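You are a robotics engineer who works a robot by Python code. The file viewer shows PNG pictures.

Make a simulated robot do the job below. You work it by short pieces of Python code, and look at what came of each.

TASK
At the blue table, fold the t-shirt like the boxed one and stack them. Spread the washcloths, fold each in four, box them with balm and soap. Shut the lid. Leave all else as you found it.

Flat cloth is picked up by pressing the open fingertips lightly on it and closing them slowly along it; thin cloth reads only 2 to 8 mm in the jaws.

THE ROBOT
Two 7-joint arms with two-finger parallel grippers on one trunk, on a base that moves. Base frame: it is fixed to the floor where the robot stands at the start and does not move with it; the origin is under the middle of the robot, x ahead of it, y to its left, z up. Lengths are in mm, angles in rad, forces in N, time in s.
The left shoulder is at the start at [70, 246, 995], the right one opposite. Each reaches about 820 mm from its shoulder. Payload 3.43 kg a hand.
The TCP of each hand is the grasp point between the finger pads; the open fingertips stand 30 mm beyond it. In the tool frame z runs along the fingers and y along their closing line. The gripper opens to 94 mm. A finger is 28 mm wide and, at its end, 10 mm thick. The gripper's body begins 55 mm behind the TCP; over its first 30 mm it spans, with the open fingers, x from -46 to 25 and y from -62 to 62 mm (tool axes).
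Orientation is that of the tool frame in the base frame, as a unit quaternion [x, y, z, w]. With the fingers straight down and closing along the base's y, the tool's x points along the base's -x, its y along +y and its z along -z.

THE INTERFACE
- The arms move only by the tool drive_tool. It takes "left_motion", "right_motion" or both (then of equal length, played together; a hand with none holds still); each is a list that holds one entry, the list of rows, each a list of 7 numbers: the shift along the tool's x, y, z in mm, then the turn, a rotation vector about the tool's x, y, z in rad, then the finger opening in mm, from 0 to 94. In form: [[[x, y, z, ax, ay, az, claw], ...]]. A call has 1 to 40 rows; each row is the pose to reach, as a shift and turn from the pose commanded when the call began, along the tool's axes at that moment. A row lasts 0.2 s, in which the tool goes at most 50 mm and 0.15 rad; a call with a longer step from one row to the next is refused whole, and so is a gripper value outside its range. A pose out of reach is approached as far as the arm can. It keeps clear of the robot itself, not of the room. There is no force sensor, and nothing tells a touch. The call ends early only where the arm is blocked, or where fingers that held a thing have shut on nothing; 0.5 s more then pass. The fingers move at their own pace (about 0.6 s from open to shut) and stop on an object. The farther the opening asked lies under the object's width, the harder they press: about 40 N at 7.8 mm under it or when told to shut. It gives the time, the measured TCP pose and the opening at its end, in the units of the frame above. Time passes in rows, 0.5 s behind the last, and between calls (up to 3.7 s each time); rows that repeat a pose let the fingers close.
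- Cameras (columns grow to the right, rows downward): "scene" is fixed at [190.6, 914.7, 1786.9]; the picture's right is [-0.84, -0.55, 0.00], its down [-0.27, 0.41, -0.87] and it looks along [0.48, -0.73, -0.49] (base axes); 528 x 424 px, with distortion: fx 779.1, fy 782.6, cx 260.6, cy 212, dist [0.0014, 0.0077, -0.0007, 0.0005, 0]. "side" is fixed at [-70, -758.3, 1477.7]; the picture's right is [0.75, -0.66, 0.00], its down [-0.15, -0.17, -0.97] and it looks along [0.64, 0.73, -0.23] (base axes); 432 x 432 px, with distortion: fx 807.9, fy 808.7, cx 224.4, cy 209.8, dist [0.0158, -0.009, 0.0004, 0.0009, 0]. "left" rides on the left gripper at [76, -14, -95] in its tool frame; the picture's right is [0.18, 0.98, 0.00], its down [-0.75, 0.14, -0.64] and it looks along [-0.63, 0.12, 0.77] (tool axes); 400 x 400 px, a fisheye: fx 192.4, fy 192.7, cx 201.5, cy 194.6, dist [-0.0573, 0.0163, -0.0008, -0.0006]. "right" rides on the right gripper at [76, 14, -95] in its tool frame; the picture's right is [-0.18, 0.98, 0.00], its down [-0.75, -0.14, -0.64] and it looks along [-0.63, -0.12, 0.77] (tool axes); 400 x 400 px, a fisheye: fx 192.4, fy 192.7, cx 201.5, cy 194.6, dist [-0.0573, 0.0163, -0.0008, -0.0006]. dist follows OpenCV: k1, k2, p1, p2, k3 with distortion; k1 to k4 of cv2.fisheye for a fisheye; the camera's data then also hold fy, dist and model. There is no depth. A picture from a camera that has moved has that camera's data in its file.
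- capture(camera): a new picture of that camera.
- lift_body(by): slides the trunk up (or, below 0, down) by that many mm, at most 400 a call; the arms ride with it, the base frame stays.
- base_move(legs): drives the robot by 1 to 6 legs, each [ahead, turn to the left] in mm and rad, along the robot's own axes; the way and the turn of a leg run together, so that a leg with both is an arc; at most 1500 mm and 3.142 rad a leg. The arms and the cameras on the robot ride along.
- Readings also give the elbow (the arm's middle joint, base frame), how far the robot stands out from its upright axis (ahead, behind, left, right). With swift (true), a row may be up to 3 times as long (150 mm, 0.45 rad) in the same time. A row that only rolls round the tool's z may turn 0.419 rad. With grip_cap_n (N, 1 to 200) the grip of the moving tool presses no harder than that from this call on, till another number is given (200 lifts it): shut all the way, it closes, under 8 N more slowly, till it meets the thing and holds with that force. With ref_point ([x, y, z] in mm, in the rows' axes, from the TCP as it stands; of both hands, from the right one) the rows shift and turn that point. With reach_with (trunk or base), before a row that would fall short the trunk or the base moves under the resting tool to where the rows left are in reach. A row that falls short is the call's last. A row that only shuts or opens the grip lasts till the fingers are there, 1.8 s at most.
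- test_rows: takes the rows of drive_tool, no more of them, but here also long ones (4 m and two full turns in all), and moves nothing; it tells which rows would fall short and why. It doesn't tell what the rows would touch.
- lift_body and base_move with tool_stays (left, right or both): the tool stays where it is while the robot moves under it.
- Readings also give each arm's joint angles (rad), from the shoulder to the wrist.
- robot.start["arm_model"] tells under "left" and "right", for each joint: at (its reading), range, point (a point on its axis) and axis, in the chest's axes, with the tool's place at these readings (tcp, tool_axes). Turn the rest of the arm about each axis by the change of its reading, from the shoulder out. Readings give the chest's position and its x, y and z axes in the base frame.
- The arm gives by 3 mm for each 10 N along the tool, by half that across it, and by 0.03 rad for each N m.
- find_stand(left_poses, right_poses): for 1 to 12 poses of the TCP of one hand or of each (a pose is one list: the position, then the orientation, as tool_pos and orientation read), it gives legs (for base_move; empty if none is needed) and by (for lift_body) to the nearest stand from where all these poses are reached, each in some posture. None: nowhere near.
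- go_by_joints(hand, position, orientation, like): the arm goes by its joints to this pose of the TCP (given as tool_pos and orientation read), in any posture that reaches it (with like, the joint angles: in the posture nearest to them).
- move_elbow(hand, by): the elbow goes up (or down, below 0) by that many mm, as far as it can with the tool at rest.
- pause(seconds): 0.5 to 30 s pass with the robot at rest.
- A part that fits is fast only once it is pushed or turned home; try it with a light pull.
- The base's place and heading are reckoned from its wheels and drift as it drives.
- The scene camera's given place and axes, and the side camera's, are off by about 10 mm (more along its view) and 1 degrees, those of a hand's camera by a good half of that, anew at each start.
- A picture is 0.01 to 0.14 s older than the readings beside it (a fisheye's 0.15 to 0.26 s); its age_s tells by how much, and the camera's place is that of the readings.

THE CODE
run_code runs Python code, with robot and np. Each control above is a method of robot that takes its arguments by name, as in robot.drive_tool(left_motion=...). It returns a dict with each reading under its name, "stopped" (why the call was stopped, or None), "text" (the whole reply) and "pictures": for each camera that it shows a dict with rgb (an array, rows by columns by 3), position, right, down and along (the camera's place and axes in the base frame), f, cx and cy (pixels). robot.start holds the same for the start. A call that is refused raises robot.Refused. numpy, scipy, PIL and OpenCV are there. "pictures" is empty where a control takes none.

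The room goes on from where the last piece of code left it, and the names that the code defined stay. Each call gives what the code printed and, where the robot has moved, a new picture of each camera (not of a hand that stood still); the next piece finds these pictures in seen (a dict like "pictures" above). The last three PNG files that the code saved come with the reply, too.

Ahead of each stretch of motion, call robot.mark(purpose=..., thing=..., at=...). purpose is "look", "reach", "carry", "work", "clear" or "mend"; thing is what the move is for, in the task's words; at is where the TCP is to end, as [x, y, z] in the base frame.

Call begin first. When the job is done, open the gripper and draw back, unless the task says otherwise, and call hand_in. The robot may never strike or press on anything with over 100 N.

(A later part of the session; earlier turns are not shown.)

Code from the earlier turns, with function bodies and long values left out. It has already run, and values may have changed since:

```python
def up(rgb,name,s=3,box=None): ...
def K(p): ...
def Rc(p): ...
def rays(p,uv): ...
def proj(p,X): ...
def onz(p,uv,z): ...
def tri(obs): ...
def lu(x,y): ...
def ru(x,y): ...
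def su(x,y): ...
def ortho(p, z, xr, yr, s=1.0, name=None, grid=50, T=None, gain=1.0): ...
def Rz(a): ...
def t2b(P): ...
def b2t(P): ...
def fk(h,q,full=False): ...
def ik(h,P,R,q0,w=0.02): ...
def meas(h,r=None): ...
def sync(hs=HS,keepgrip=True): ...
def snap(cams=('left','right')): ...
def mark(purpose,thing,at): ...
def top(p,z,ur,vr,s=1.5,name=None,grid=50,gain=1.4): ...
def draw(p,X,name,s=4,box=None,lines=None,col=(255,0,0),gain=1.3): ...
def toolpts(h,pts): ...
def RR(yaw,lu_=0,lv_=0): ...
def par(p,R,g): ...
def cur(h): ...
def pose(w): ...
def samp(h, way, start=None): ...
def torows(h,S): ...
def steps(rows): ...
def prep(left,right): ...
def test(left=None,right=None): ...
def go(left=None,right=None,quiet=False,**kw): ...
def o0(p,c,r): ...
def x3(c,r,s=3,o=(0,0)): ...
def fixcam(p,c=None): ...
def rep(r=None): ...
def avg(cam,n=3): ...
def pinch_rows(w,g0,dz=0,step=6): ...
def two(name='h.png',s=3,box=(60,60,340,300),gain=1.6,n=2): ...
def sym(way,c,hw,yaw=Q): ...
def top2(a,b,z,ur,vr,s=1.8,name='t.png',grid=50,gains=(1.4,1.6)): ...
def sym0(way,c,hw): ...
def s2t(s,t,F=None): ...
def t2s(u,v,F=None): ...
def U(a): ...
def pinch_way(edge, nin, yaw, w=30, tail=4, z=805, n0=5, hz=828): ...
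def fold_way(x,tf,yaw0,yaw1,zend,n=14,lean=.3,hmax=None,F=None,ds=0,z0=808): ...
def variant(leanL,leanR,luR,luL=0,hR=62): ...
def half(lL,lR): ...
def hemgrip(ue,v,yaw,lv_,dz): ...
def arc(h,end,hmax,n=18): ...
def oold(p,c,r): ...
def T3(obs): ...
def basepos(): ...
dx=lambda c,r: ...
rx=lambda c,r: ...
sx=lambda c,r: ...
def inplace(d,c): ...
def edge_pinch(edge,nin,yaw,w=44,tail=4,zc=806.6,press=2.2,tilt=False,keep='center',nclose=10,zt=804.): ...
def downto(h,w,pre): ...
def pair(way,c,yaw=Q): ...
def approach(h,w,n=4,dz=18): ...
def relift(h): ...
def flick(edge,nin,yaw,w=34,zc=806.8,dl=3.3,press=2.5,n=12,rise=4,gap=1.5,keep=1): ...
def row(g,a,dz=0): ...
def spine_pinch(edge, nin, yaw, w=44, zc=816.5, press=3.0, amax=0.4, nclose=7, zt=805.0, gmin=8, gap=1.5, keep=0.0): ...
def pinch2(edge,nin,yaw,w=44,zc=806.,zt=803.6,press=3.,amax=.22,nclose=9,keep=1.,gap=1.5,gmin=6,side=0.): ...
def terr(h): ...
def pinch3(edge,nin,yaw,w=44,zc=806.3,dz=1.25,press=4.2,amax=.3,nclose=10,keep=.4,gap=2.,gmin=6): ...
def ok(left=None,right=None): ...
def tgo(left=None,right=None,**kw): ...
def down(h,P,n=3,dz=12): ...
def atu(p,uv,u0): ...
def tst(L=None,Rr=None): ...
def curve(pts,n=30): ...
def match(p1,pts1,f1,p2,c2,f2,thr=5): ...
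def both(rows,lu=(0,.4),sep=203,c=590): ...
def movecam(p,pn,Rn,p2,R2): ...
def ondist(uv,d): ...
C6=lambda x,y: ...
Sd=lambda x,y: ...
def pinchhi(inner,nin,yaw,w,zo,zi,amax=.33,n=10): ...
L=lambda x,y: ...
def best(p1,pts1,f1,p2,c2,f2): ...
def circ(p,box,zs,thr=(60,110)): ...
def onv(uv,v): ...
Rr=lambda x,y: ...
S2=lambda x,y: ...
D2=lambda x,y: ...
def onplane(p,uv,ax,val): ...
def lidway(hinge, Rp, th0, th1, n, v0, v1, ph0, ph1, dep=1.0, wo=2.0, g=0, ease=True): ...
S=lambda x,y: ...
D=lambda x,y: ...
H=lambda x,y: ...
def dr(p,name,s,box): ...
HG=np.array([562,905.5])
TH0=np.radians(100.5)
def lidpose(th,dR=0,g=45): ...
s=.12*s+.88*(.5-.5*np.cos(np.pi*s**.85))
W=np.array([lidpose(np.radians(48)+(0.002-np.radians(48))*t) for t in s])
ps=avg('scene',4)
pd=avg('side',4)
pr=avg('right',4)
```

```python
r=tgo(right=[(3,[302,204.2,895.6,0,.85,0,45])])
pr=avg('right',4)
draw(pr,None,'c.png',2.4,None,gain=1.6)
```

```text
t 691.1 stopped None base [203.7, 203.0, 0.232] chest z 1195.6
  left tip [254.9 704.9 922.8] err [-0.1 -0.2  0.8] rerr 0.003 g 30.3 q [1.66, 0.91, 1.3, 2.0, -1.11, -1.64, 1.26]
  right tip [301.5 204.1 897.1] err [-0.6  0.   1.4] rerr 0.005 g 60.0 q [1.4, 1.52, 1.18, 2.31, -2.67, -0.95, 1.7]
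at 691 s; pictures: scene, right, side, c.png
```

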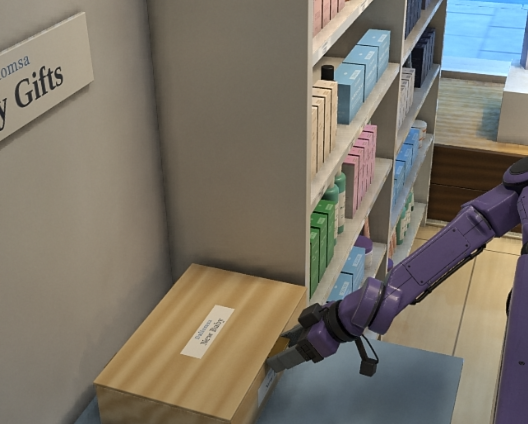

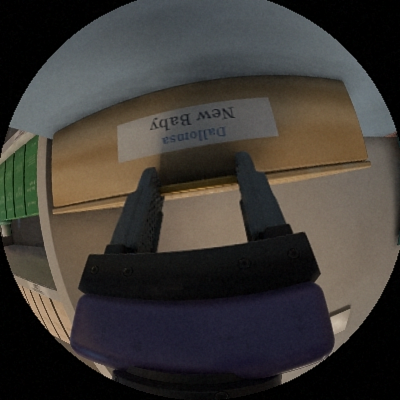

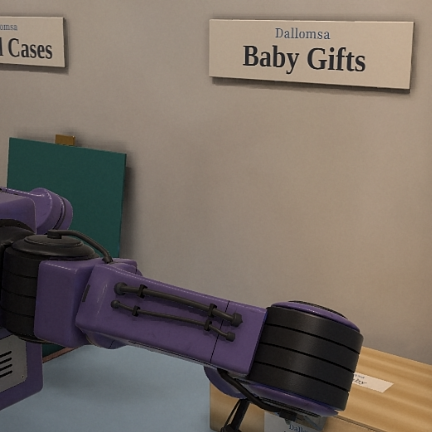

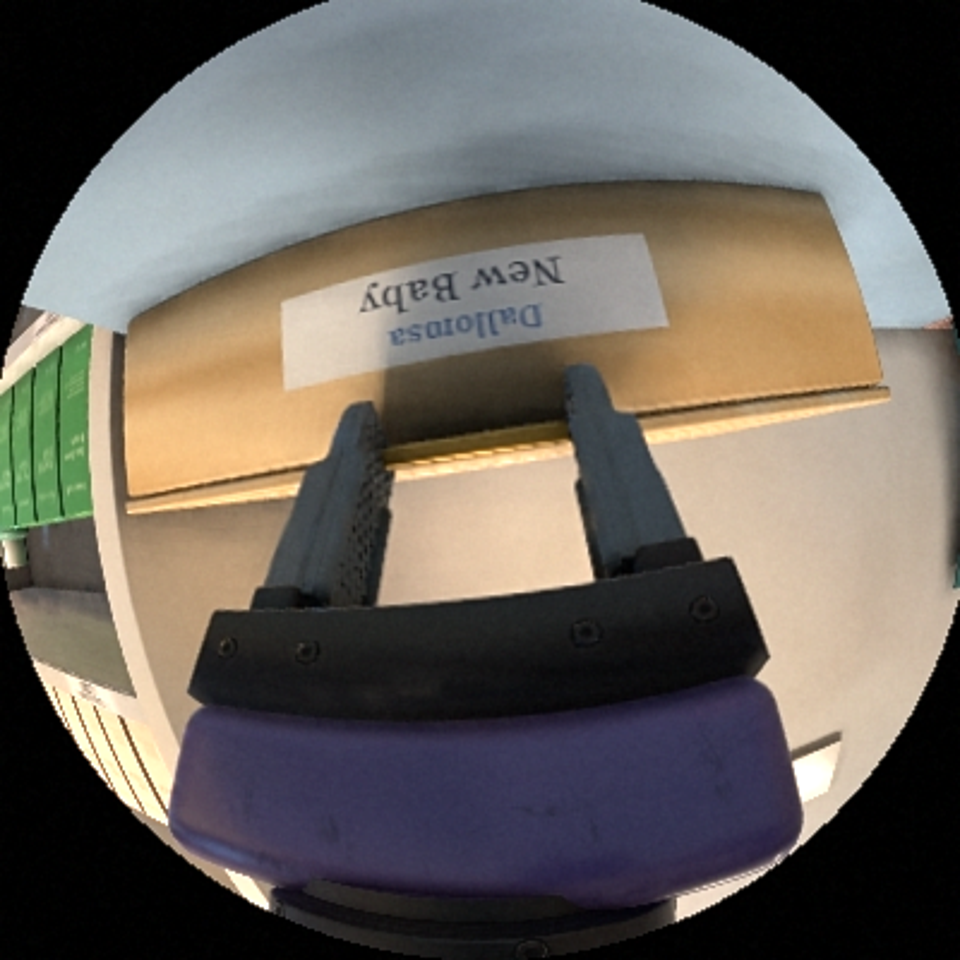

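```python
mark('clear','lid',[215,204,985])
R=[(2,[302,204.2,896.5,0,.85,0,80]),(3,[280,204,897,0,.66,0,80]),(3,[250,204,930,0,.35,0,80]),(4,[215,204,985,0,.05,0,80])]
L=[(12,[215,705,985,-.3,0,0,80])]
r=tgo(left=L,right=R,grip_cap_n=200)
ps=avg('scene',4); pd=avg('side',4); pr=avg('right',4)
draw(ps,None,'a.png',4,(70,220,370,424),gain=1.5)
draw(pd,None,'b.png',2.4,None,gain=1.5)
draw(pr,None,'c.png',2.4,None,gain=1.6)
```

```text
t 694.0 stopped None base [203.7, 203.0, 0.232] chest z 1195.6
  left tip [215.1 704.4 986.1] err [-0.  -0.5  1.1] rerr 0.005 g 79.3 q [1.82, 1.0, 1.33, 2.17, -0.94, -1.77, 1.39]
  right tip [214.1 203.9 985.7] err [-0.9 -0.1  0.7] rerr 0.002 g 80.0 q [1.76, 1.46, 1.4, 2.24, -1.0, -1.86, 1.38]
at 694 s; pictures: scene, right, left, side, a.png, b.png, c.png
```

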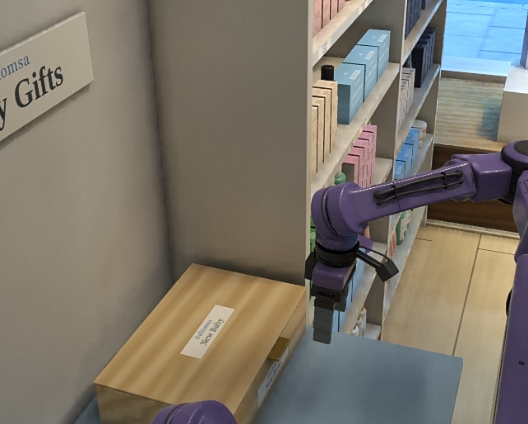

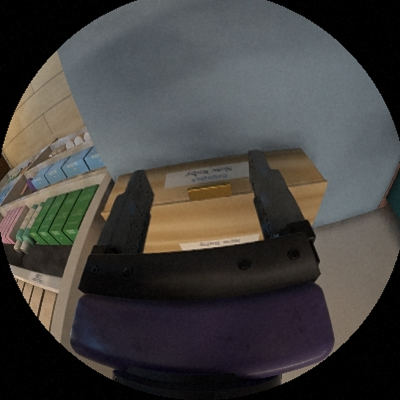

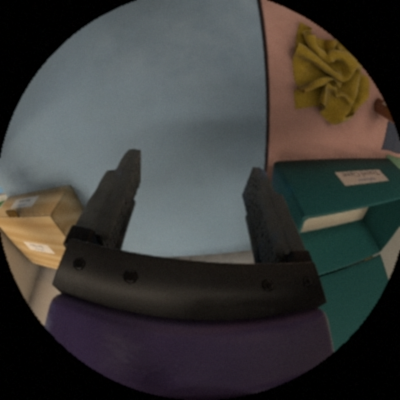

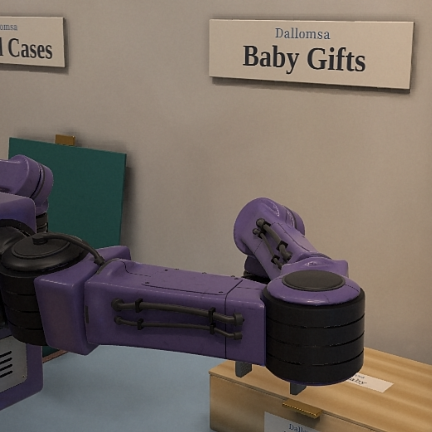

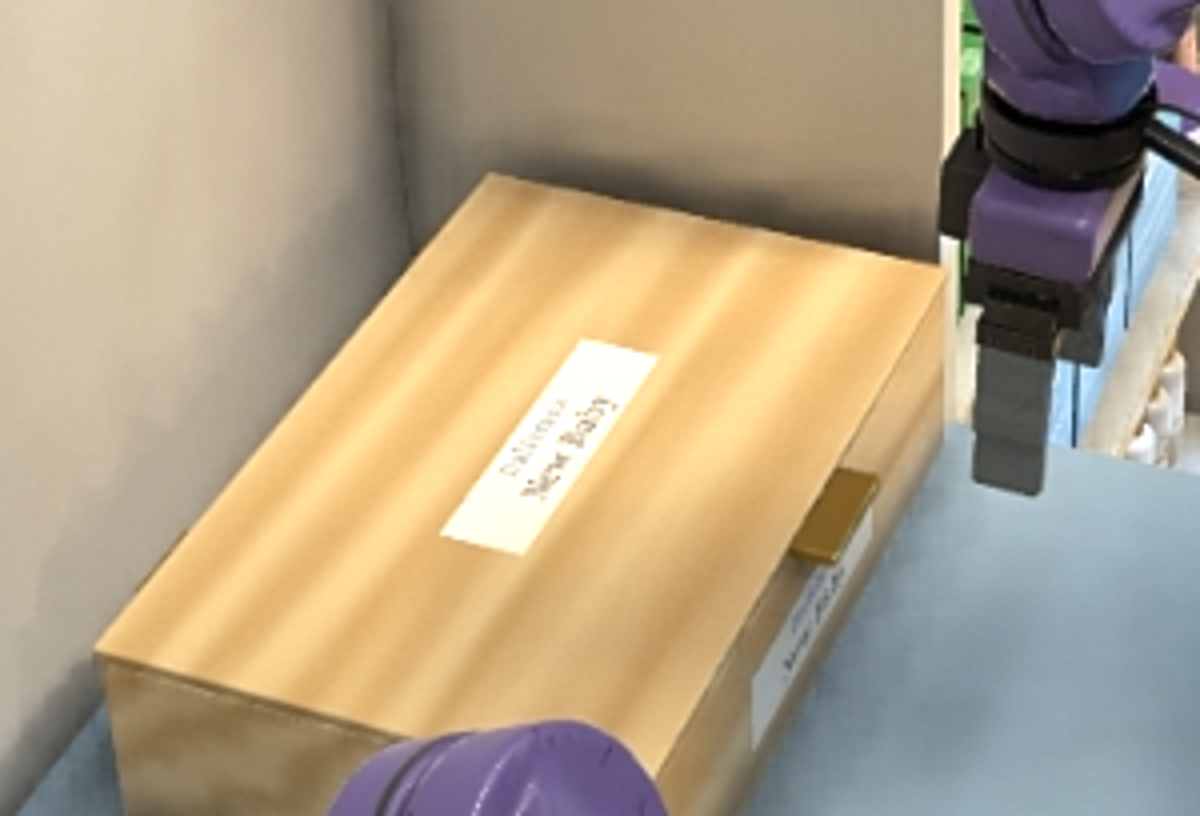

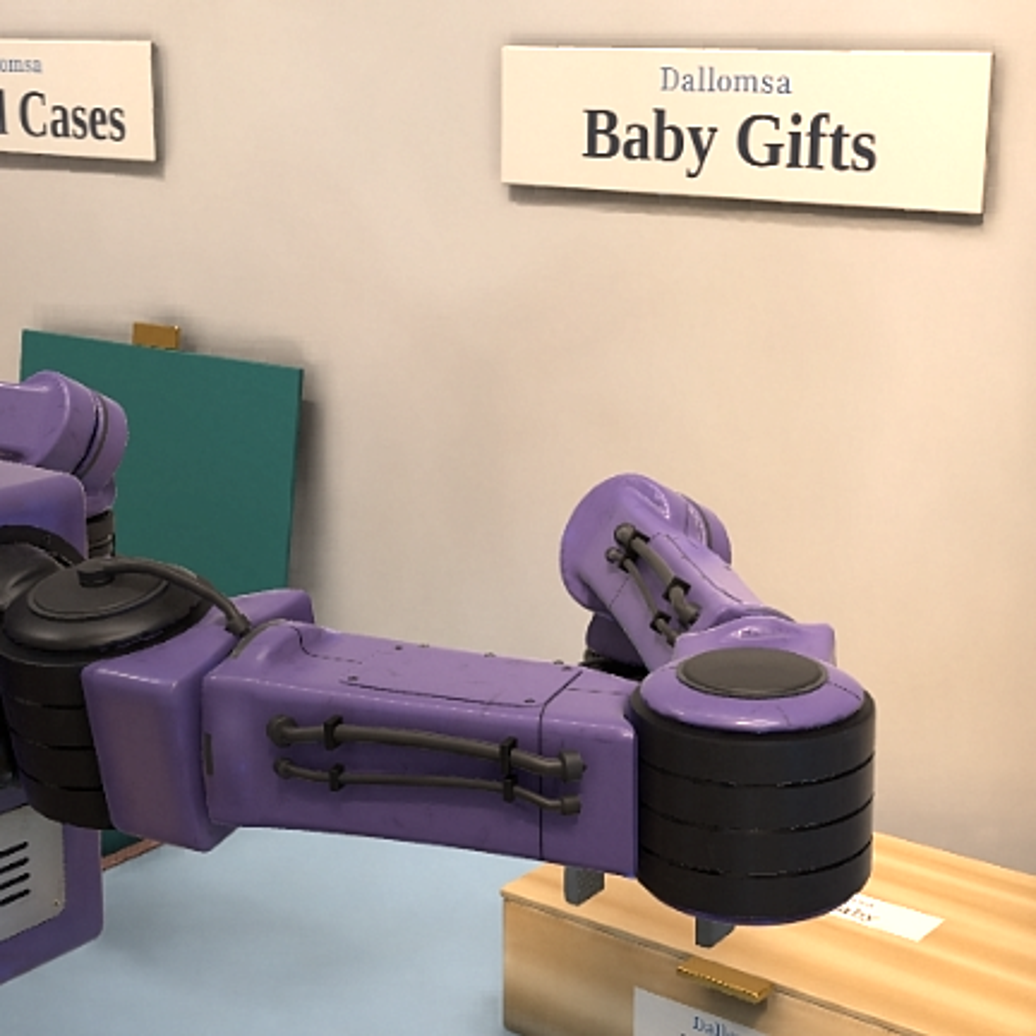

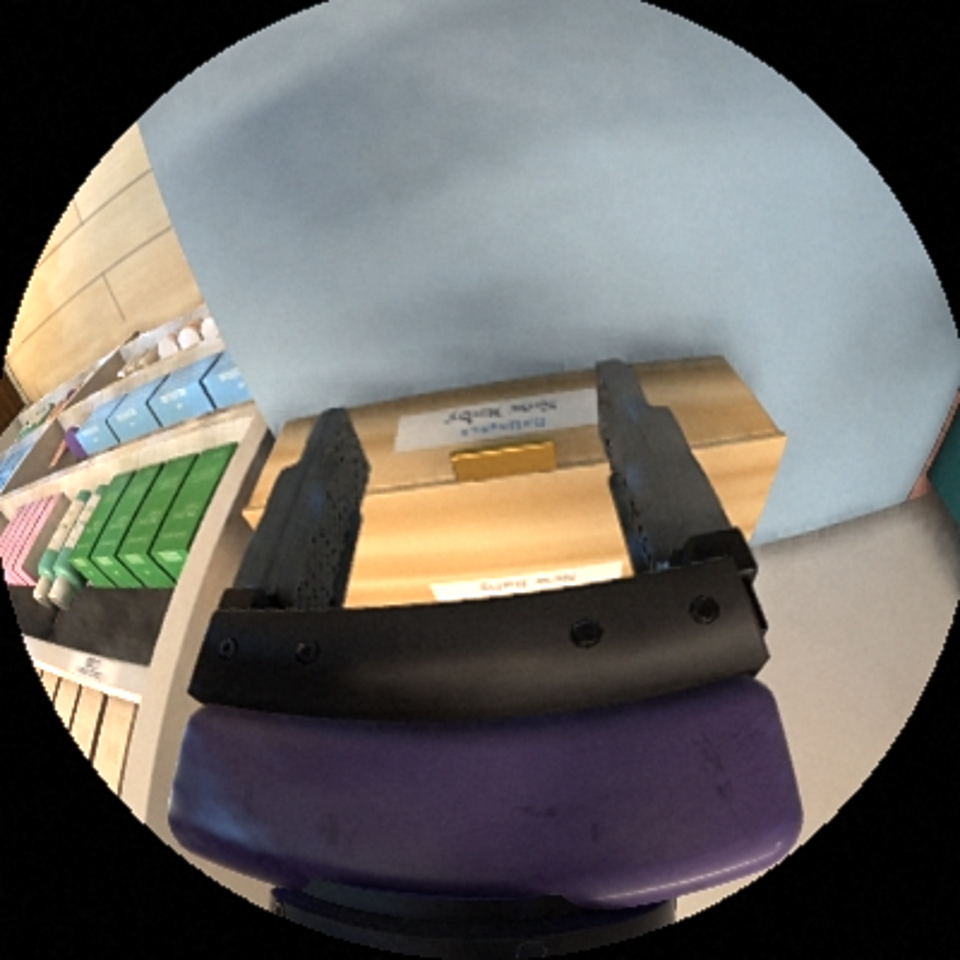

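Request:
hand_in()

```text
Handed in.
```

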